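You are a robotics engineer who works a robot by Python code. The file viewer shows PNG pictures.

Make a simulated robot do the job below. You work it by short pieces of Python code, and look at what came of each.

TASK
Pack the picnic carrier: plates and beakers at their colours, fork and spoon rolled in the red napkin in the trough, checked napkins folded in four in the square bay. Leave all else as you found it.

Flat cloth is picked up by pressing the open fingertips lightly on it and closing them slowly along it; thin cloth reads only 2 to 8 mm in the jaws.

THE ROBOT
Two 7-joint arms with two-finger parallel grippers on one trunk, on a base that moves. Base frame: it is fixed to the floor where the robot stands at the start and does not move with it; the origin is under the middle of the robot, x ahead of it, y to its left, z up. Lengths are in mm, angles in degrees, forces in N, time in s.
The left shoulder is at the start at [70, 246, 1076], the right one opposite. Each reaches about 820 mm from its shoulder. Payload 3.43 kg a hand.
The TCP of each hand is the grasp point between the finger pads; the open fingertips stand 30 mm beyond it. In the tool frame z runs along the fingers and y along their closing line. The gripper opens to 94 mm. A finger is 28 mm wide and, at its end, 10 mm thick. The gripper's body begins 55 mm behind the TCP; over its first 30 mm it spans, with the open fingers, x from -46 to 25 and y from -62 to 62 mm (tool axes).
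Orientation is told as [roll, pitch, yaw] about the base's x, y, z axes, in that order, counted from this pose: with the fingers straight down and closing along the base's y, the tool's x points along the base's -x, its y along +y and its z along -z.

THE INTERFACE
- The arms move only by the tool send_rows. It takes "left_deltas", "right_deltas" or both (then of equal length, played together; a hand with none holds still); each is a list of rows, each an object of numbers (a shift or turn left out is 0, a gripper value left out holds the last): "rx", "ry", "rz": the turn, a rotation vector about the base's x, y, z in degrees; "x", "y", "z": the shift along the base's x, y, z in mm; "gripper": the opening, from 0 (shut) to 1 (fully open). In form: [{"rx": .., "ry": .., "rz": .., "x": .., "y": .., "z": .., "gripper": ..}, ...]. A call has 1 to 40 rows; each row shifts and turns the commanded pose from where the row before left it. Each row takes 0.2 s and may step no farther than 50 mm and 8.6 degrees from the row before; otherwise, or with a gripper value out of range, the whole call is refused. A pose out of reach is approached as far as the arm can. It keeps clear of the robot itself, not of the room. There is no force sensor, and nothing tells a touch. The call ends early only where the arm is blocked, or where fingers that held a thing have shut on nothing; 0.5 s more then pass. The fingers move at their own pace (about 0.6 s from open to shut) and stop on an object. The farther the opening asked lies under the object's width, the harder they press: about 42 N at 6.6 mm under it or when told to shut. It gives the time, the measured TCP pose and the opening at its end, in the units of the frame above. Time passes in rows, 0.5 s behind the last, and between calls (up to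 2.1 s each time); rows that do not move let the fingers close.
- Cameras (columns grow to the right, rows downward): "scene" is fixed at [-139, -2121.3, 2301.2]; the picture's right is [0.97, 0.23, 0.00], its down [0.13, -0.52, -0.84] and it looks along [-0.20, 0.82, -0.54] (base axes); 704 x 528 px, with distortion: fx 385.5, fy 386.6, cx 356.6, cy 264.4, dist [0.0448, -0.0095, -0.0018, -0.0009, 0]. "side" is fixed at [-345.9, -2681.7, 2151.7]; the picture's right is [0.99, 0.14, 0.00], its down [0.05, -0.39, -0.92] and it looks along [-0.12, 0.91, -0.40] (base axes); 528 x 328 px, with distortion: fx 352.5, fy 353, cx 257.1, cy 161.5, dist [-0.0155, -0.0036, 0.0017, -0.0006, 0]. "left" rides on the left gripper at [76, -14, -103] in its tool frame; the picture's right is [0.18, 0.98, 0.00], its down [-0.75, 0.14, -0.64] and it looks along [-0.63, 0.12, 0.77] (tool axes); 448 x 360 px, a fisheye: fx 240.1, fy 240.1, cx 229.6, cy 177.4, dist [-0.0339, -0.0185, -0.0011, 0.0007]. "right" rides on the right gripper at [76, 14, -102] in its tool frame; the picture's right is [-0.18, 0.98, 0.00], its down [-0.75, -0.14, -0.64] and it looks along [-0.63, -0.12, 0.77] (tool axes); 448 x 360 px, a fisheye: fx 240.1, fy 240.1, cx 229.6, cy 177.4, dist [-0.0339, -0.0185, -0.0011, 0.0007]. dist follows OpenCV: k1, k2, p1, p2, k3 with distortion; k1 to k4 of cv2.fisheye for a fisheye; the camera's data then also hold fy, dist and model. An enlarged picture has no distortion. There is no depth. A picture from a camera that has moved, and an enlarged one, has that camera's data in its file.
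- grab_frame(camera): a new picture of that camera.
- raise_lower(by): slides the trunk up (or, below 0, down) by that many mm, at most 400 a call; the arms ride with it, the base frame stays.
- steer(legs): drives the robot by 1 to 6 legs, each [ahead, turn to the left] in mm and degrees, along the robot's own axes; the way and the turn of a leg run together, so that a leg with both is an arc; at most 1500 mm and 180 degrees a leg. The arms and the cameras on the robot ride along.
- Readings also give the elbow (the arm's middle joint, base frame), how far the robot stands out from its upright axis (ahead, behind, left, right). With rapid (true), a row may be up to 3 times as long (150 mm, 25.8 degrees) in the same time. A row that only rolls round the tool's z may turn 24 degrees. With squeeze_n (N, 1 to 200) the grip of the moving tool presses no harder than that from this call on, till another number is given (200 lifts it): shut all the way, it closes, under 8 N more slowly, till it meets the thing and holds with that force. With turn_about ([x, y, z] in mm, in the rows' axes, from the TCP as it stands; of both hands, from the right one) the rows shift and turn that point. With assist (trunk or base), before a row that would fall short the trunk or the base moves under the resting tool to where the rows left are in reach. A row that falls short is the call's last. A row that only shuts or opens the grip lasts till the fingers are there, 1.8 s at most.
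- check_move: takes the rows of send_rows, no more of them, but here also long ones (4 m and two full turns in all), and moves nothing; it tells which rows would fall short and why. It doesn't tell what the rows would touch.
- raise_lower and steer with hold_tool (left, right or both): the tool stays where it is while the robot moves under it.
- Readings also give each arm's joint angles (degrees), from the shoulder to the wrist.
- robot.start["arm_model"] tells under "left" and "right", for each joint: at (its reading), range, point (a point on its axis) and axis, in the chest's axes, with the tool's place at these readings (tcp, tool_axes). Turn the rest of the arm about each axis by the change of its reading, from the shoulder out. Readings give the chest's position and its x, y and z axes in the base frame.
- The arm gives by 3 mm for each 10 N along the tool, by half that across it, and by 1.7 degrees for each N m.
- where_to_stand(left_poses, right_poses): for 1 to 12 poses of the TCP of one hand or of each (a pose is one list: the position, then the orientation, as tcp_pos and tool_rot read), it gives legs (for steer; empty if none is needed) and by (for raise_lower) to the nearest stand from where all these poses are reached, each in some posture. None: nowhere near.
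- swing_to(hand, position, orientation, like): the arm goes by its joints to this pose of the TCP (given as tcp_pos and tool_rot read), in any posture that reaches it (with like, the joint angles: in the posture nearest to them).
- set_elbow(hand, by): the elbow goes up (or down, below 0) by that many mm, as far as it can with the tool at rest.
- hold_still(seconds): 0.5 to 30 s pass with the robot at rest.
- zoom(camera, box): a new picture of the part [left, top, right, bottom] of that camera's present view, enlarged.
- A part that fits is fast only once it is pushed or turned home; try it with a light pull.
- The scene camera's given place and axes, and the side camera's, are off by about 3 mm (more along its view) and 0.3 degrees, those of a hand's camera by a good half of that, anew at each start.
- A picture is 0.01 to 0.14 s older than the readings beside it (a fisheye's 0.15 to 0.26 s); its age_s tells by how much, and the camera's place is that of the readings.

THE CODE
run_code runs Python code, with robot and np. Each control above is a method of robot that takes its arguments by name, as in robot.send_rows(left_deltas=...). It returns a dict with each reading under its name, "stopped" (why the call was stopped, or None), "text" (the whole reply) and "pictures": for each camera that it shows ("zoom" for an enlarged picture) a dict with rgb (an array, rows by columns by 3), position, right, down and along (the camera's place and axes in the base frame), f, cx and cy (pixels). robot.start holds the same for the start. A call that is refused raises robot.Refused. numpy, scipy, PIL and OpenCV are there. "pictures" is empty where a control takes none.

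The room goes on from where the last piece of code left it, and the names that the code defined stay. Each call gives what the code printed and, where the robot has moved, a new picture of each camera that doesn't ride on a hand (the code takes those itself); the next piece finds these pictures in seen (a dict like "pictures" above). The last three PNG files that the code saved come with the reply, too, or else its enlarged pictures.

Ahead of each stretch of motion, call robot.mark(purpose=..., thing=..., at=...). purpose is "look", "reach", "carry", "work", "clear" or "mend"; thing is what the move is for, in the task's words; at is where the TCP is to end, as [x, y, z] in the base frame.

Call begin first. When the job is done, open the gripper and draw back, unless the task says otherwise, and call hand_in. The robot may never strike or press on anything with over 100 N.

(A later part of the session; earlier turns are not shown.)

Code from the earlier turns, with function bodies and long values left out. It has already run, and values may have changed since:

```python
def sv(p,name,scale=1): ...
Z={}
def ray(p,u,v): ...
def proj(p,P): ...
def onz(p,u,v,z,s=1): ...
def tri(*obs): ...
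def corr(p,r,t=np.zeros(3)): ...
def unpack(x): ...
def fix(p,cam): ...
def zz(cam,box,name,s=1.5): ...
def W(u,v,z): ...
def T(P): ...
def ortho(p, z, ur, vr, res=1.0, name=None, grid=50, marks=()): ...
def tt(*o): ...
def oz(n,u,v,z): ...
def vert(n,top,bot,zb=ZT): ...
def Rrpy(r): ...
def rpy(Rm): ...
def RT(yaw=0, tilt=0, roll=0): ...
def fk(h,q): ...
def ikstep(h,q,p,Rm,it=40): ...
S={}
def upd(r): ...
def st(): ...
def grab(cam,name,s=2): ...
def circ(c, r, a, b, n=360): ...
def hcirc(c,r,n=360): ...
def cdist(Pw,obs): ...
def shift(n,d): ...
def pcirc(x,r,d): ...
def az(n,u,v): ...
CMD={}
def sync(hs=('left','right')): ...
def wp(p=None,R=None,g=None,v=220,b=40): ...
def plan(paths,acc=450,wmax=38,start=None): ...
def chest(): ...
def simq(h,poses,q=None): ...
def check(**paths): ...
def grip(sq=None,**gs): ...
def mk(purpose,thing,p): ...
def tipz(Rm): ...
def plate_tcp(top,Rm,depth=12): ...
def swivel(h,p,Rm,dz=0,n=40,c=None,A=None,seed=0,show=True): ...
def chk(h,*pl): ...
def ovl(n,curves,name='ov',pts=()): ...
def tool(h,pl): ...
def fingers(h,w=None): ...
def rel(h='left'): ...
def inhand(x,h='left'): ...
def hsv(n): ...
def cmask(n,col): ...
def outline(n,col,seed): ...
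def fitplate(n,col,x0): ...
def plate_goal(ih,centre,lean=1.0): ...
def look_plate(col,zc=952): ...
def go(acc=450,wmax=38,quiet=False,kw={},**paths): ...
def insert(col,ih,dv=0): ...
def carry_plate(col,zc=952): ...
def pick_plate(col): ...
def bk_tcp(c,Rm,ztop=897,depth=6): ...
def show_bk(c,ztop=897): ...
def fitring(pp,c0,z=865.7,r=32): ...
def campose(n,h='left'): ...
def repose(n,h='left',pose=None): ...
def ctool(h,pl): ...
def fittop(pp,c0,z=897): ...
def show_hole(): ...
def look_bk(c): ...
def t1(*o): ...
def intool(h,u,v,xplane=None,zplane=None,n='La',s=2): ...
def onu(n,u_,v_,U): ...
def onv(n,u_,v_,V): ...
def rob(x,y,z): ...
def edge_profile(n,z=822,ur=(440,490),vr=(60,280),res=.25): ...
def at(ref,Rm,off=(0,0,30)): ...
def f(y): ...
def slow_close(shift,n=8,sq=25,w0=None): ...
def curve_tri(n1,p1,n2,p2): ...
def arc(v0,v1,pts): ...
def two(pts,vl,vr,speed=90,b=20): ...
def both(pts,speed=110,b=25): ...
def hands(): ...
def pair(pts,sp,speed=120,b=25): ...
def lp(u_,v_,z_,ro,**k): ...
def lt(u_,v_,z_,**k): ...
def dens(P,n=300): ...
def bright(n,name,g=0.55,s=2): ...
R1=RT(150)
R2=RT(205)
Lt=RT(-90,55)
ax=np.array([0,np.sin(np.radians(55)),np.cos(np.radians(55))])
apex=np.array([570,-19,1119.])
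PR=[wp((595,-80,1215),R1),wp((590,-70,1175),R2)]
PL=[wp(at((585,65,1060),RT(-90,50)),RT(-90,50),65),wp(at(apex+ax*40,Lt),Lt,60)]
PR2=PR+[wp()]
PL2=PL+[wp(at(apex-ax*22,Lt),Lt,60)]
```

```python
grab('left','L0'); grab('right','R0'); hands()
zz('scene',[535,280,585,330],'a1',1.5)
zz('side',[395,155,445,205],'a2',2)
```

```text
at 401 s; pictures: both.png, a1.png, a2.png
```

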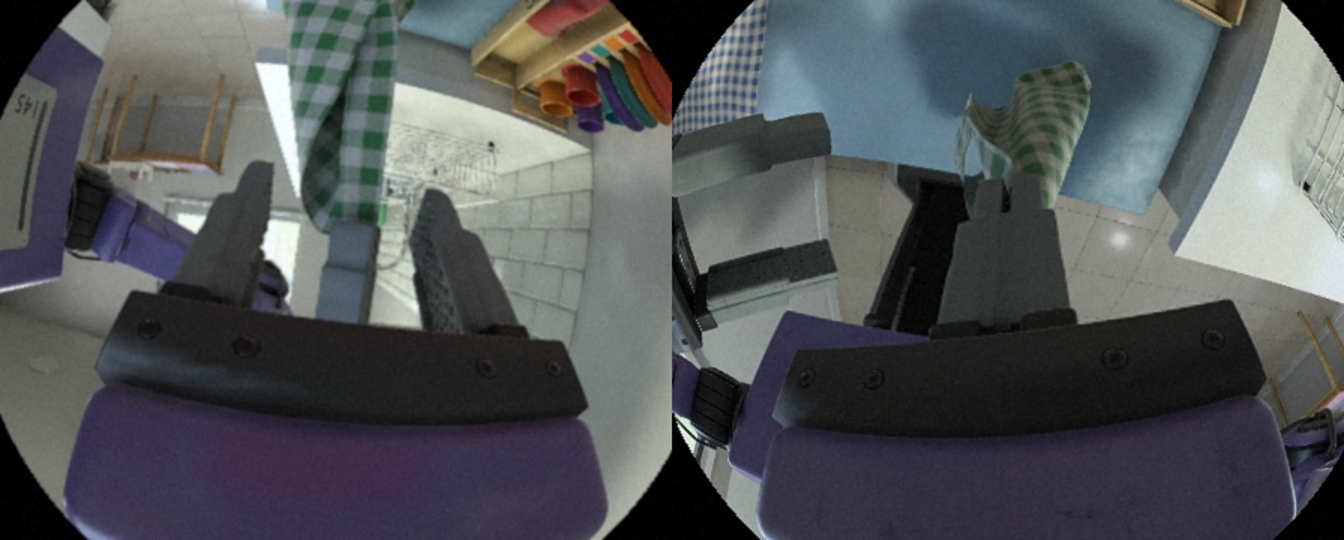

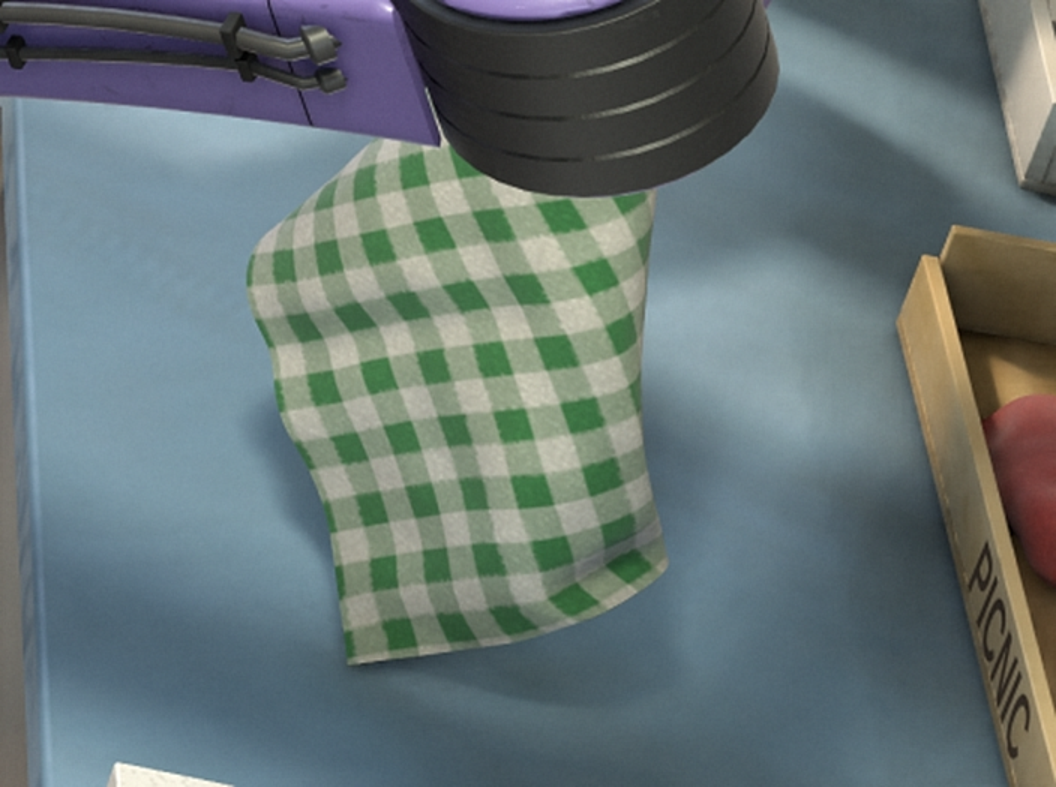

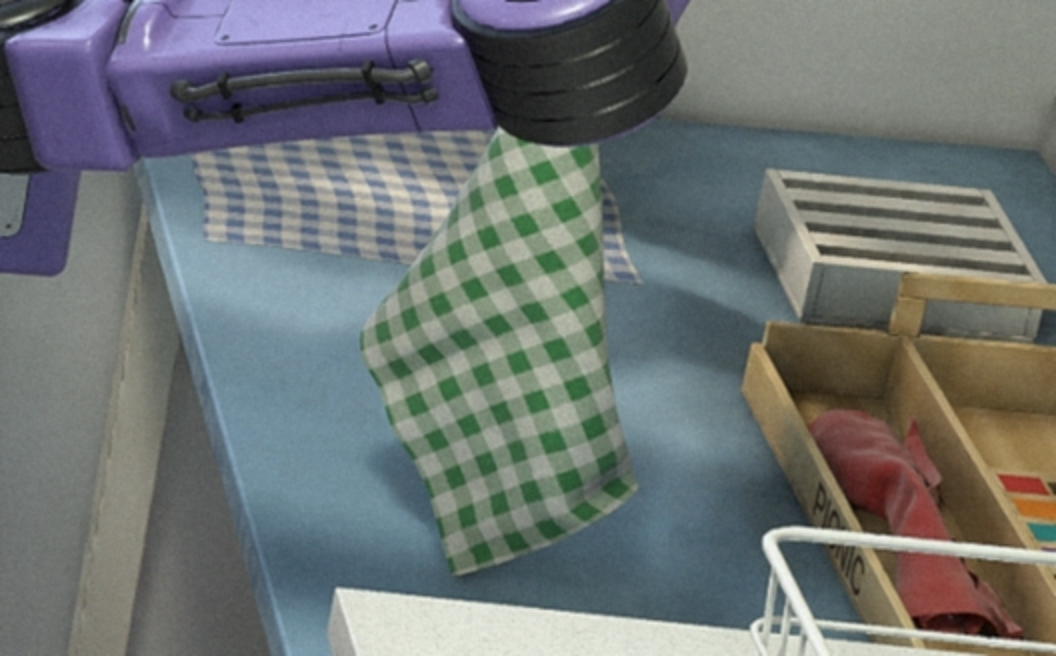

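```python
zz('right',[175,30,295,150],'rb',2)
zz('left',[170,0,300,130],'lb',2)
bright('rb','b1',0.7)
```

```text
at 401 s; pictures: rb.png, lb.png, b1.png
```

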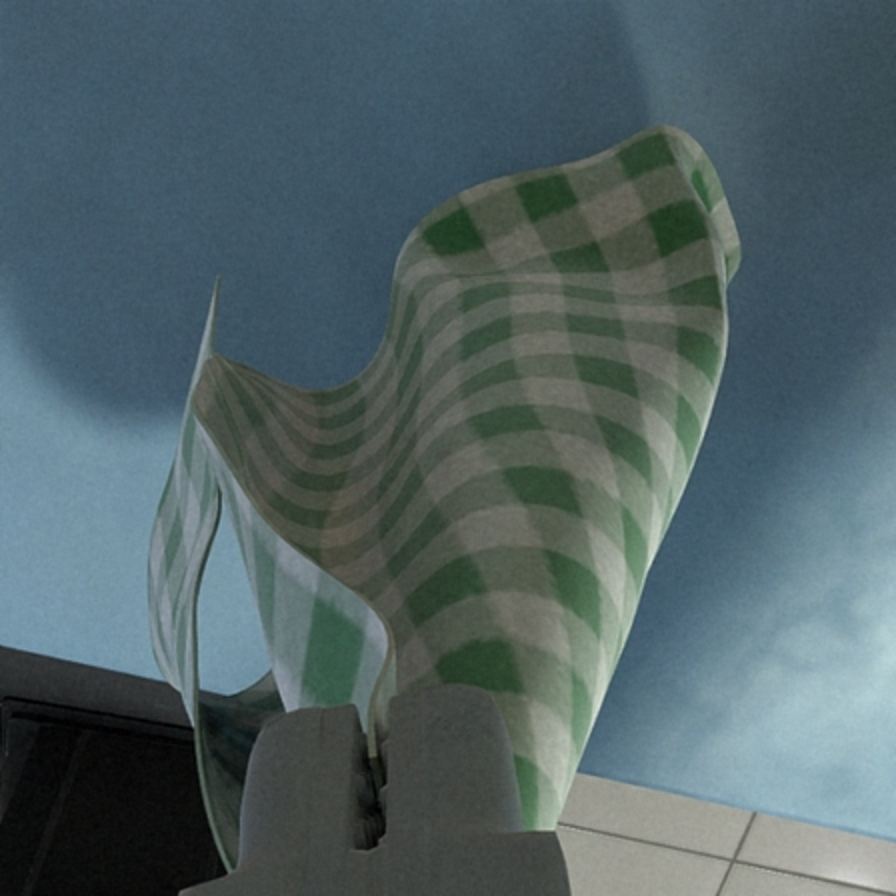

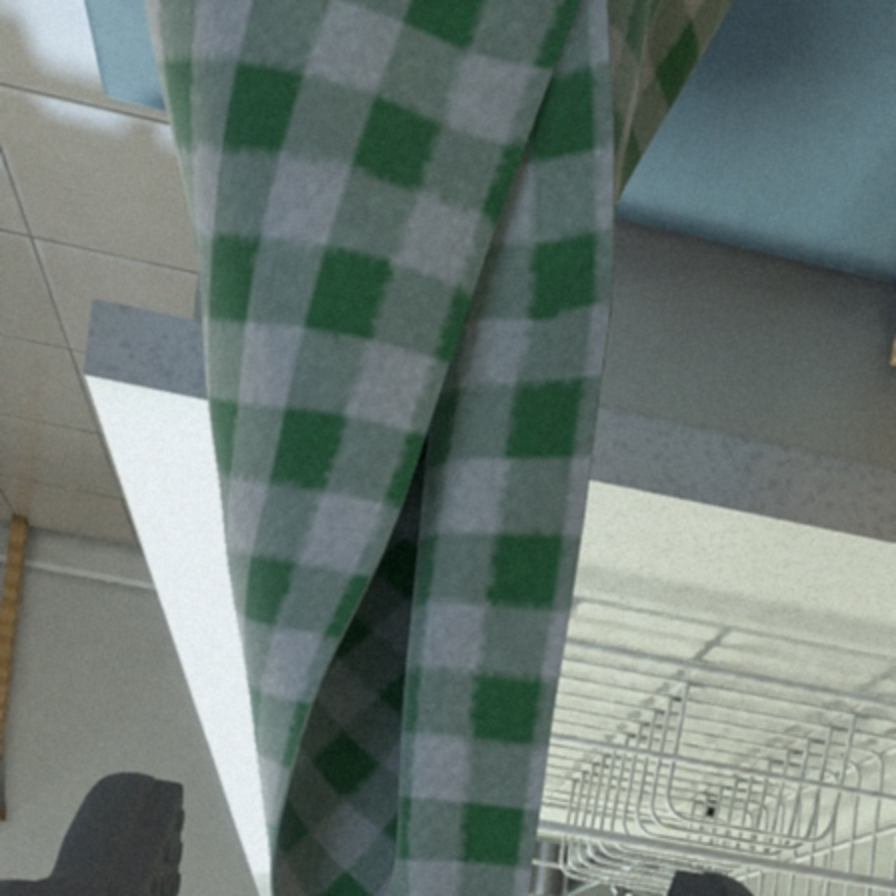

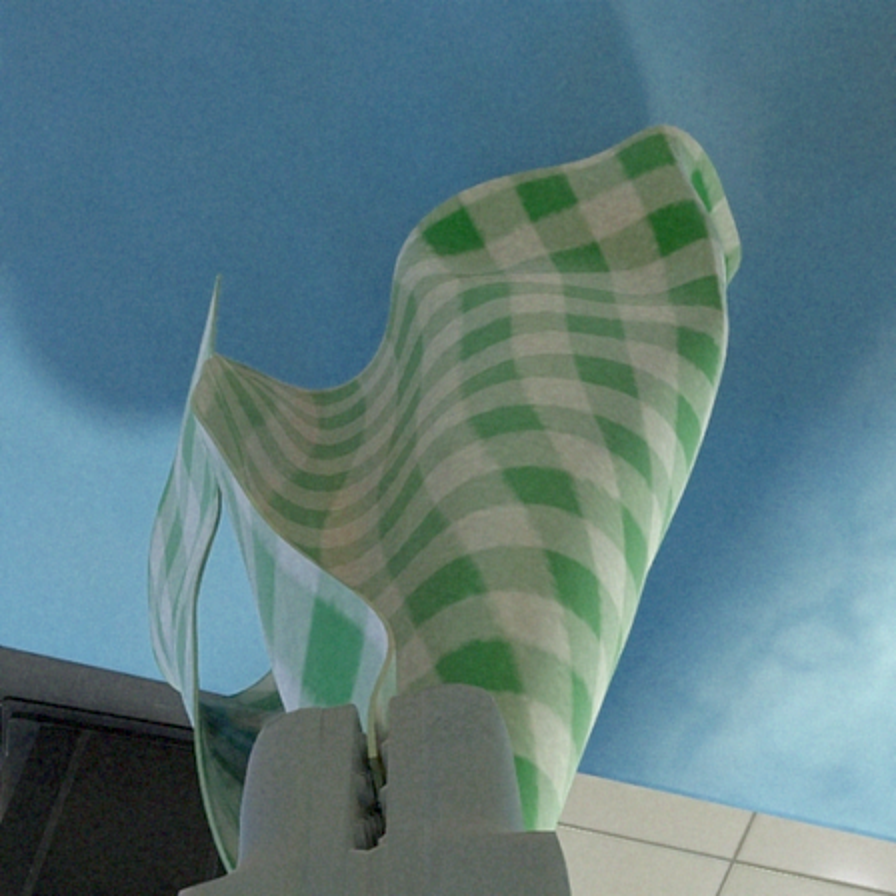

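```python
for z in (880,895,910): print(oz('rb',218,275,z),oz('rb',215,355,z),oz('rb',200,410,z+40))
print('edge pts',tt(('lb',555,70),('rb',208,450)),tt(('lb',425,440),('rb',215,530)))
A2=oz('rb',218,275,897)+np.array([-60,55,30]); print(A2)
def axv(az,t): return np.array([np.sin(np.radians(t))*np.cos(np.radians(az)),np.sin(np.radians(t))*np.sin(np.radians(az)),np.cos(np.radians(t))])
Lg=RT(-155,60); Lm=RT(-120,58)
print(T(Lg[:,2]),axv(25,60))
PR=[wp((570,-55,1190),R2),wp((530,-15,1205),R2)]
PL=[wp(at((625,65,1050),Lm),Lm,50),wp(at(A2+axv(25,60)*55,Lg),Lg,40)]
check(right=PR,left=PL)
```

```text
[580.5 -24.1 880. ] [562.2 -26.3 880. ] [559.8 -27.2 920. ]
[583.8 -25.1 895. ] [566.1 -27.2 895. ] [564.3 -28.2 935. ]
[587.  -26.1 910. ] [570.  -28.1 910. ] [568.7 -29.1 950. ]
edge pts (array([577., -34., 992.]), [2.7, 2.7]) (array([ 573.,  -42., 1047.]), [6.3, 6.3])
[524.2  29.8 927. ]
[-0.78 -0.37 -0.5 ] [0.78 0.37 0.5 ]
right rows 11 qmin [ 112.   28.  100.  105.  -14. -137.  -76.] qmax [ 119.   36.  101.  105.   -9. -133.  -69.] err 0.2 elbow v -370.0 -332.0 z 1254.0
left rows 11 qmin [  80.   22.   89.   72.  -31. -127.  -60.] qmax [102.  52.  97. 118.   5. -60. -20.] err 0.1 elbow v 354.0 479.0 z 1110.0
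every row is in reach
at 401 s; pictures: scene, side
```

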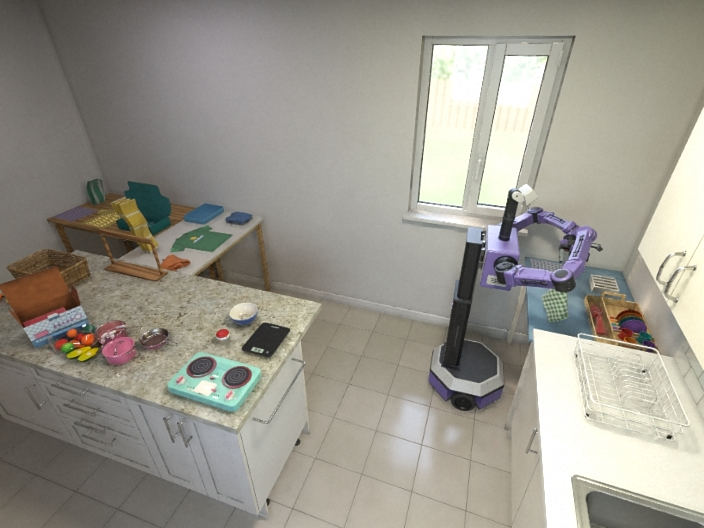

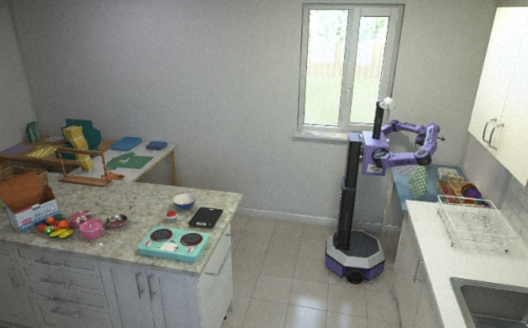

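```python
A2=oz('rb',218,275,897)+np.array([-25,30,30])
PR=[wp((578,-55,1190),R2),wp((565,-40,1205),R2)]
PL=[wp(at((625,60,1050),Lm),Lm,50),wp(at(A2+axv(25,60)*50,Lg),Lg,40)]
mk('mend','green checked napkin',PL[-1]['p'])
go(right=PR,left=PL)
zz('right',[130,0,310,180],'rb',2)
zz('left',[160,80,300,220],'lb',2)
zz('scene',[535,280,585,330],'a1',1.5)
```

```text
right at [ 565.4  -39.9 1203.5] err [ 0.4  0.1 -1.5] w 1.6 elb [ 488. -348. 1283.] q [117, 31, 100, 102, -10, -136, -73] cz 1157.8
left at [623.3  34.1 965.4] err [ 1.3  0.  -1.6] w 40.0 elb [ 507.  302. 1112.] q [81, 12, 88, 56, 10, -133, -60] cz 1157.8
at 406 s; pictures: scene, side, rb.png, lb.png, a1.png
```

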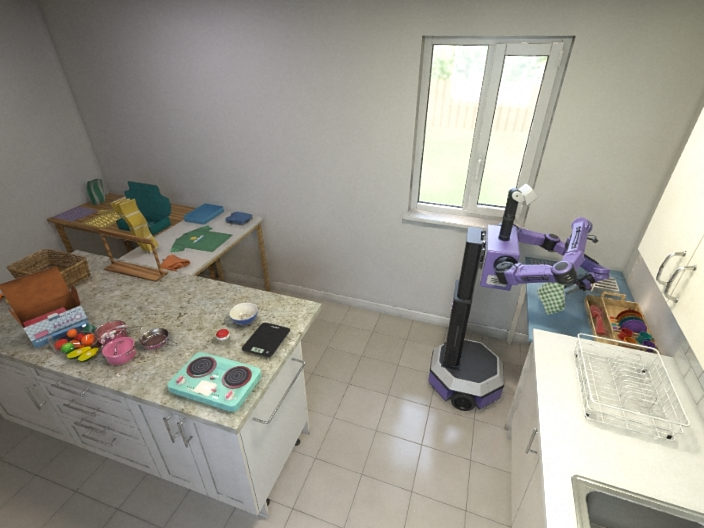

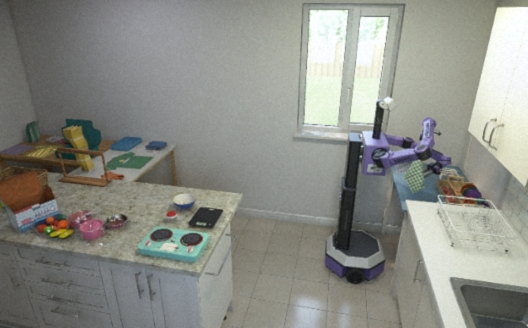

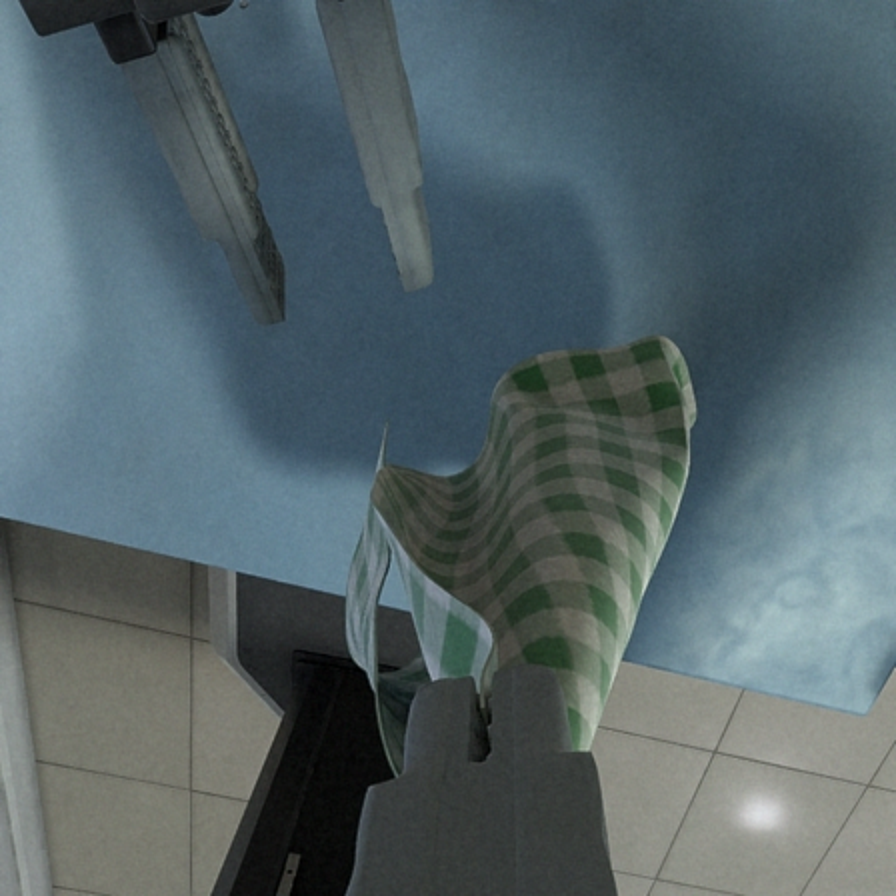

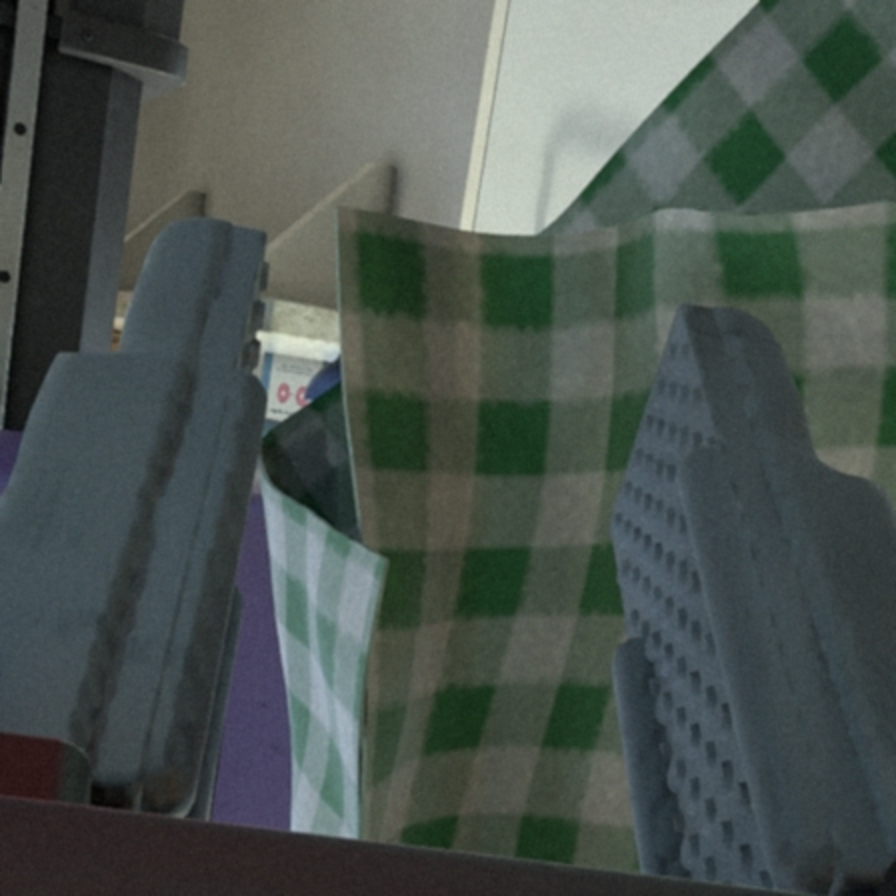

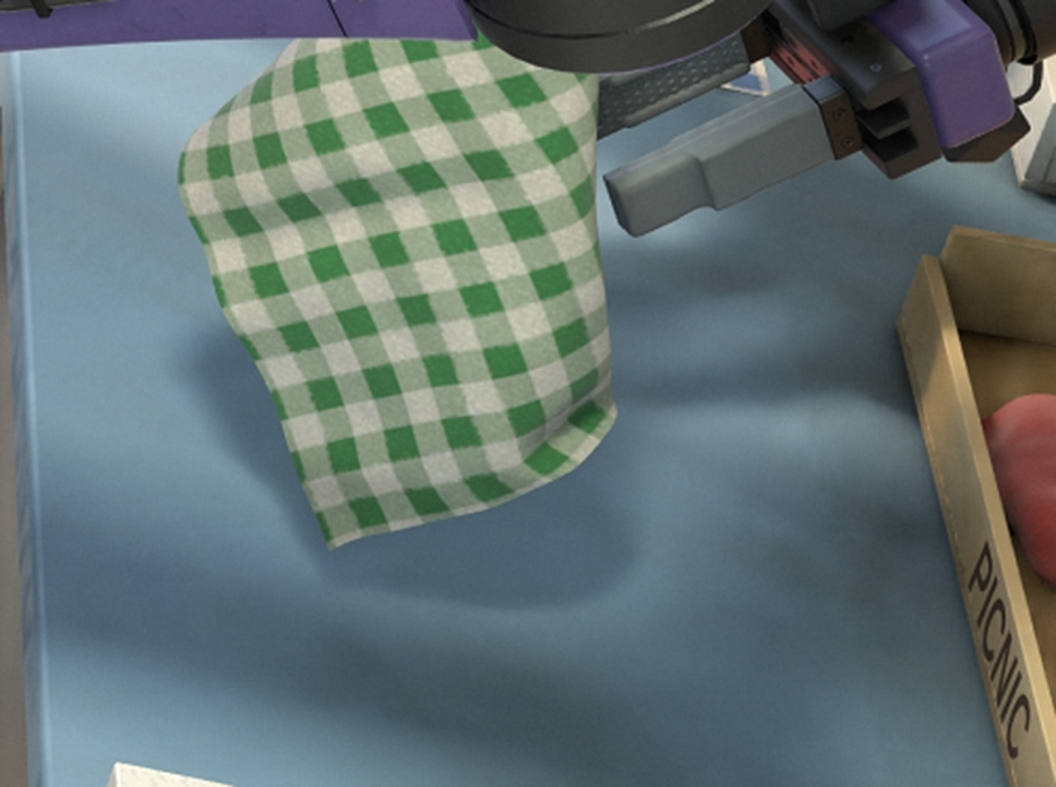

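```python
print('A2',tt(('rb',386,423),('lb',388,557)))
print('B4',tt(('rb',383,464),('lb',338,208)))
print('curl',tt(('rb',350,640),('lb',262,440)))
print('B3',tt(('a1',330,547),('rb',695,425)))
zz('right',[185,70,245,130],'rb2',2)
print(T(S['left_tcp_pos']), T(np.array(S['left_tcp_pos'])+Rrpy(S['left_tool_rot'])@np.array([0,0,30])))
```

```text
A2 (array([567.,   6., 972.]), [3.1, 3.1])
B4 (array([541.,   9., 925.]), [3.5, 3.5])
curl (array([484.,   1., 965.]), [5.6, 5.6])
B3 (array([ 553., -124.,  860.]), [27.3, 27.3])
[623.32  34.12 965.4 ] [599.73  23.16 950.45]
at 406 s; pictures: rb2.png
```

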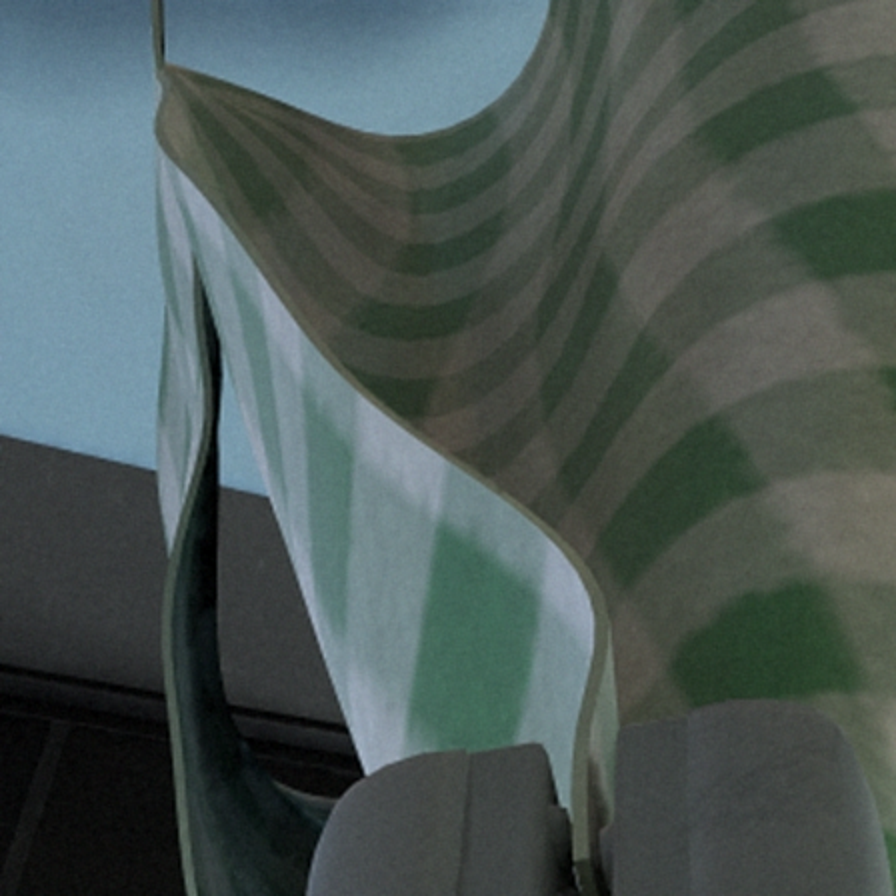

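```python
for px in ((386,423),(383,445),(379,468),(372,495),(358,530),(348,590),(350,640)): print(px,oz('rb',*px,971))
print('B4 edge',tt(('lb',362,540),('rb',374,490)),tt(('lb',350,400),('rb',378,478)))
print('A2 up-edge',tt(('lb',362,800),('rb',384,445)))
for px in ((388,557),(362,543),(325,522),(290,497),(264,465)): print(px,oz('lb',*px,971))
print(T(Z['rb']['position']),T(Z['lb']['position']))
```

```text
(386, 423) [568.2   3.6 971. ]
(383, 445) [560.9   3.6 971. ]
(379, 468) [553.    3.8 971. ]
(372, 495) [543.1   4.9 971. ]
(358, 530) [529.3   8.3 971. ]
(348, 590) [505.2   9.  971. ]
(350, 640) [484.5   5.5 971. ]
B4 edge (array([546.,   4., 974.]), [0.6, 0.6]) (array([544.,   6., 953.]), [1.3, 1.3])
A2 up-edge (array([ 568.,    4., 1008.]), [3.8, 3.8])
(388, 557) [580.7  17.4 971. ]
(362, 543) [569.2  15.2 971. ]
(325, 522) [548.8  11.  971. ]
(290, 497) [516.2   2.2 971. ]
(264, 465) [449.4 -21.4 971. ]
[ 640.97  -20.39 1306.1 ] [733.34 102.29 950.4 ]
at 406 s; pictures: none, as the robot has not moved
```

```python
Lg=RT(-168,72); tip=np.array([553,4.5,984.5])
PL=[wp(at(tip+axv(12,72)*28,Lg),Lg,28,v=90,b=12),wp(at(tip,Lg),Lg,24,v=50)]
mk('mend','green checked napkin',PL[-1]['p'])
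go(left=PL)
zz('right',[170,50,250,130],'rb',2)
zz('left',[170,90,280,200],'lb',2)
```

```text
left at [583.   10.  991.8] err [ 2.1 -0.5 -2. ] w 23.0 elb [ 514.  257. 1143.] q [90, 2, 68, 53, 46, -149, -57] cz 1154.8
at 409 s; pictures: scene, side, rb.png, lb.png
```

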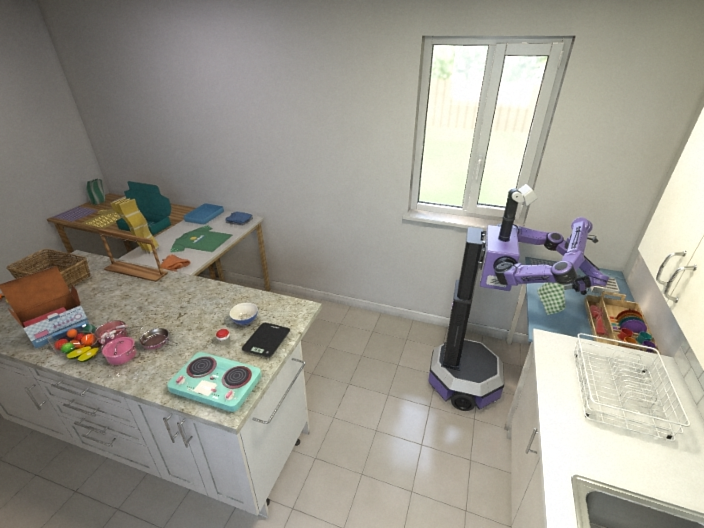

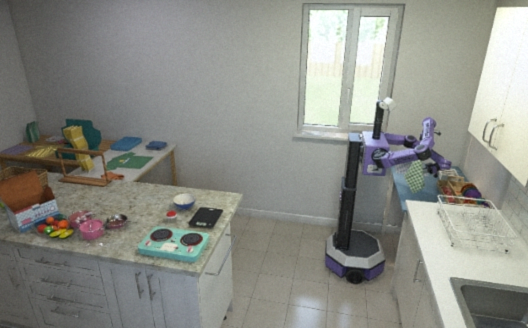

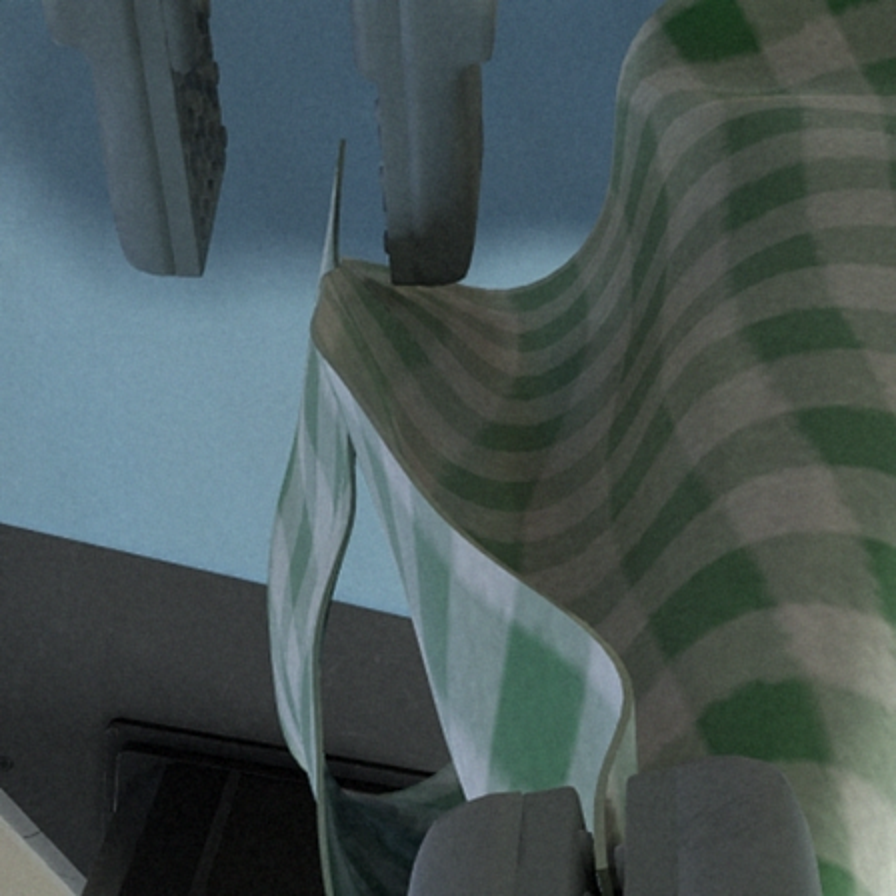

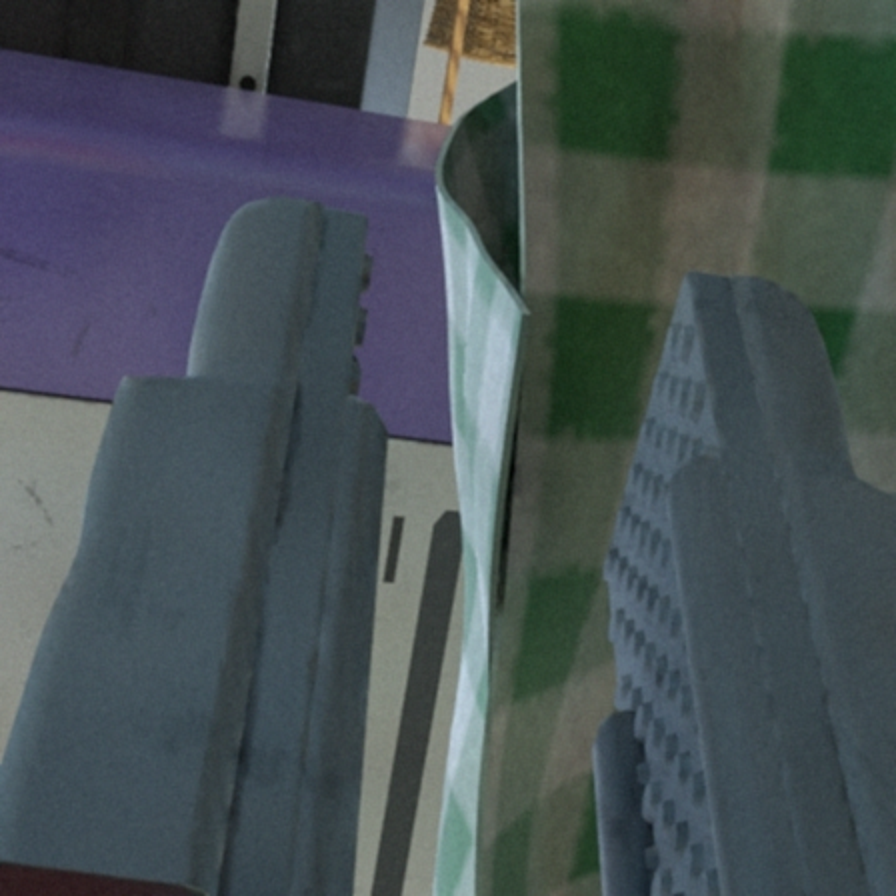

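```python
print('A2',tt(('rb',343,140),('lb',528,313)))
print('tip upper',tt(('rb',392,285),('lb',608,575)),'tip lower',tt(('rb',386,238),('lb',690,275)))
print('B4 edge',tt(('lb',518,330),('rb',320,300)),tt(('lb',505,560),('rb',313,335)))
```

```text
A2 (array([566.,   6., 972.]), [1.3, 1.3])
tip upper (array([557.,  -7., 995.]), [0.8, 0.8]) tip lower (array([556.,  -6., 969.]), [3.1, 3.1])
B4 edge (array([547.,   3., 977.]), [1.3, 1.3]) (array([549.,   1., 997.]), [1.8, 1.8])
at 409 s; pictures: none, as the robot has not moved
```

```python
slow_close(dict(left=(-4,1,0.5)),n=5,sq=35)
zz('right',[170,50,250,130],'rb',2)
zz('left',[170,90,280,200],'lb',2)
```

```text
left width 1.6 at [578.8  10.8 993.3] None
at 413 s; pictures: scene, side, rb.png, lb.png
```

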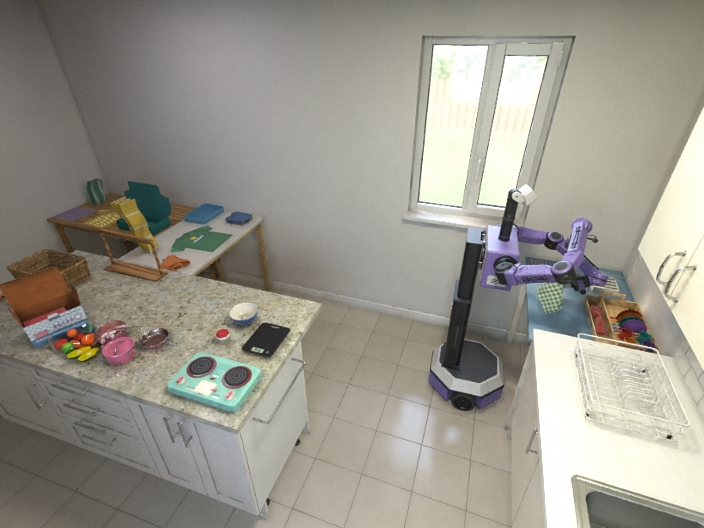

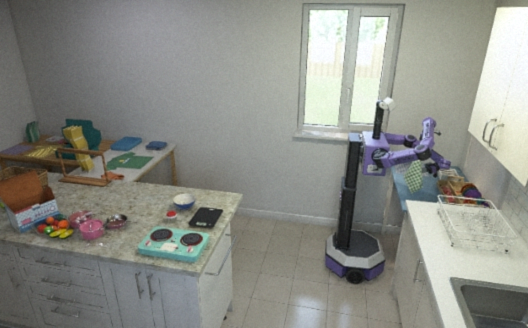

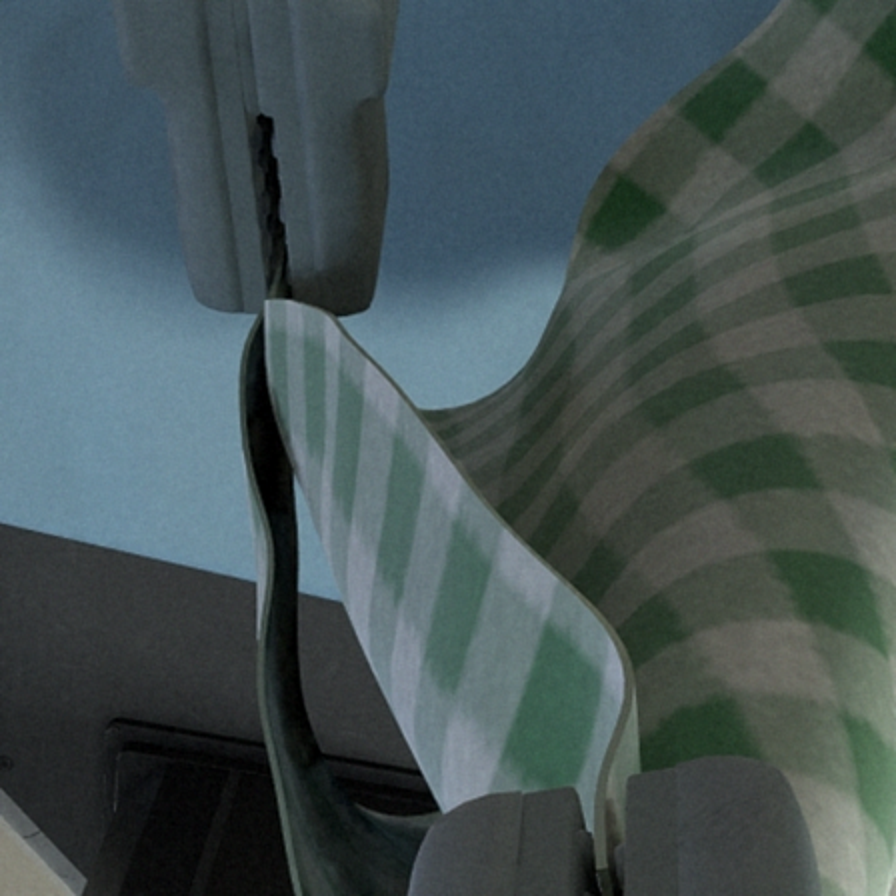

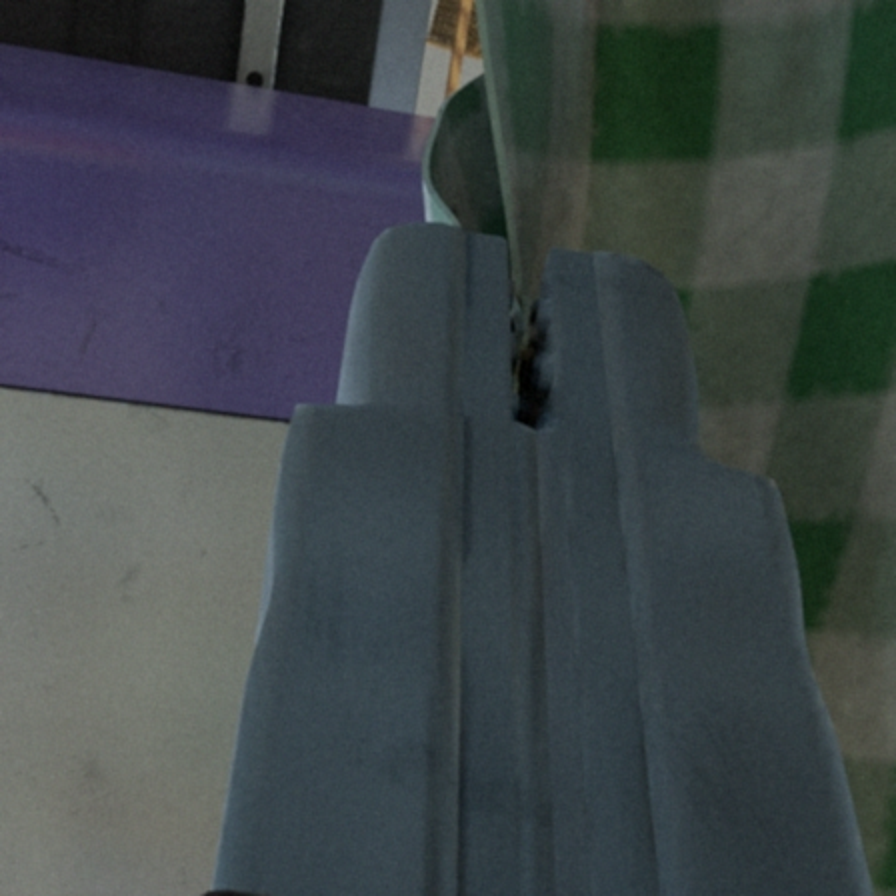

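```python
zz('left',[215,95,255,150],'lb',2); bright('lb','b1',0.6)
zz('right',[183,62,213,92],'rb',2); bright('rb','b2',0.6)
zz('left',[150,0,330,180],'lc',2)
```

```text
at 413 s; pictures: rb.png, b2.png, lc.png
```

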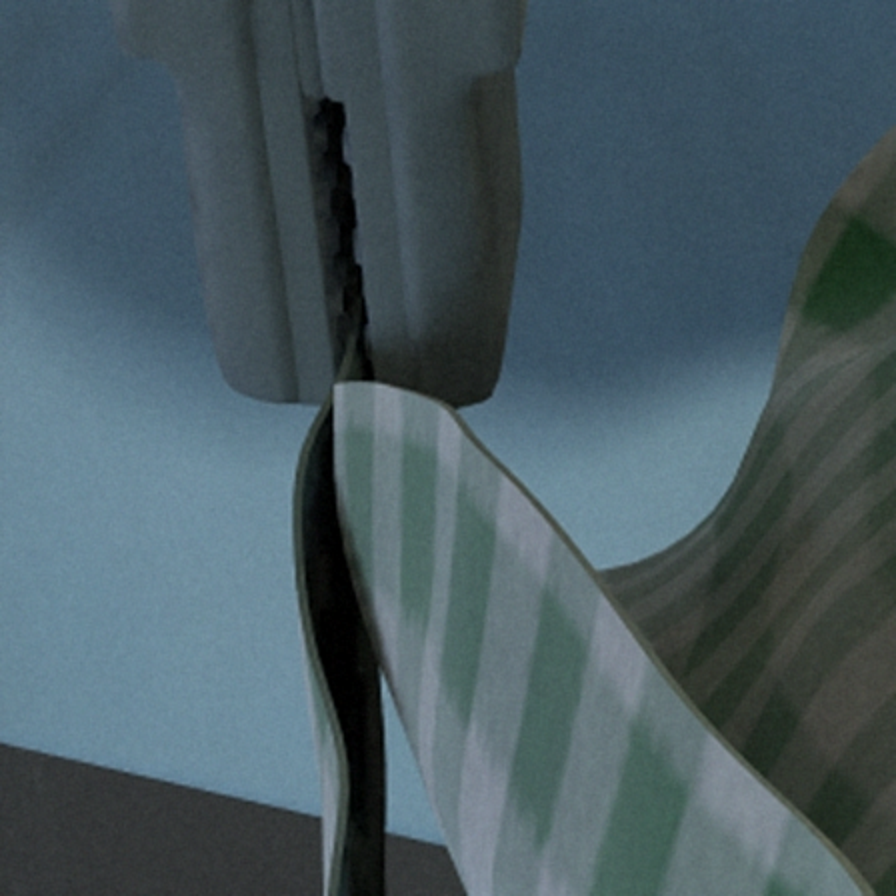

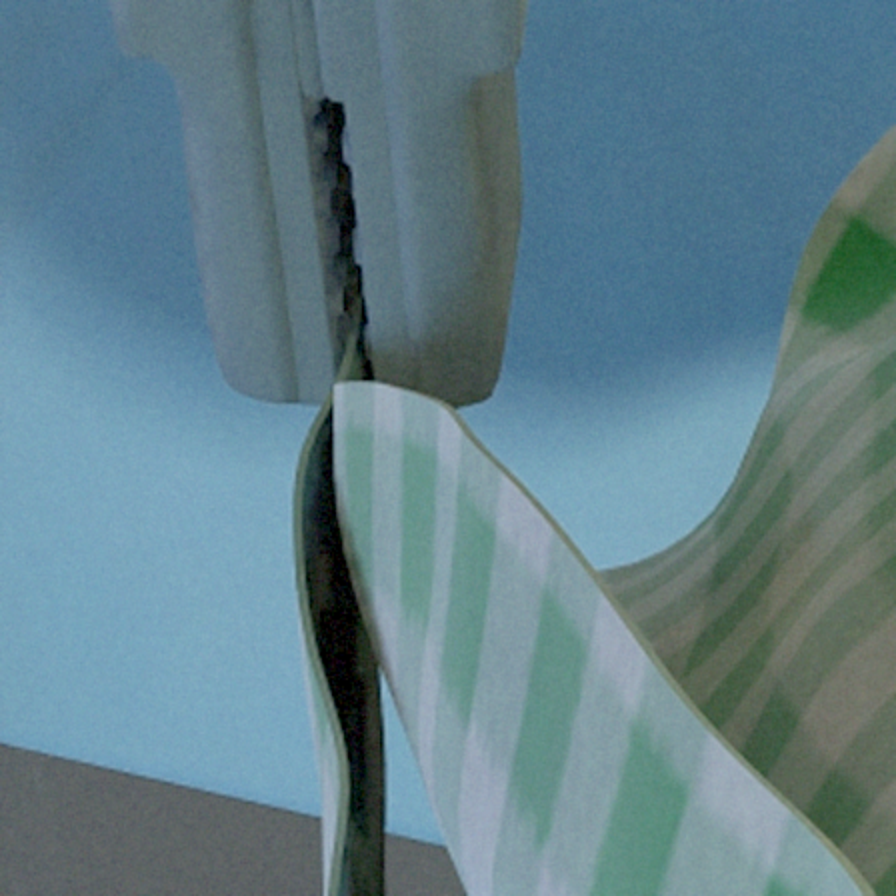

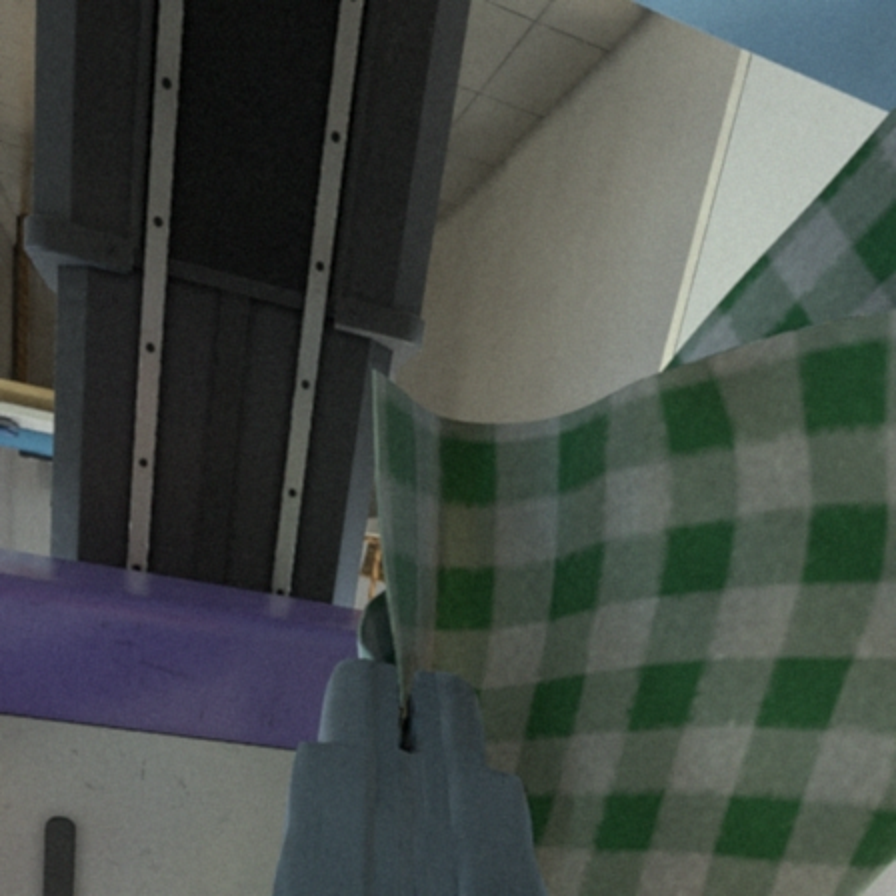

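```python
p0=T(CMD['left'][0])
mk('mend','green checked napkin',p0+[6,0,0])
go(left=[wp(p0+[2,0.5,0],g=14,v=15,b=0),wp(p0+[6,1,0],g=16,v=15)])
zz('right',[170,50,250,130],'rb',2)
zz('left',[170,90,280,200],'lb',2)
```

```text
left at [584.3  12.3 993.3] err [ 1.4 -0.1 -1. ] w 14.7 elb [ 515.  258. 1144.] q [90, 2, 68, 53, 46, -150, -57] cz 1154.8
at 416 s; pictures: scene, side, rb.png, lb.png
```

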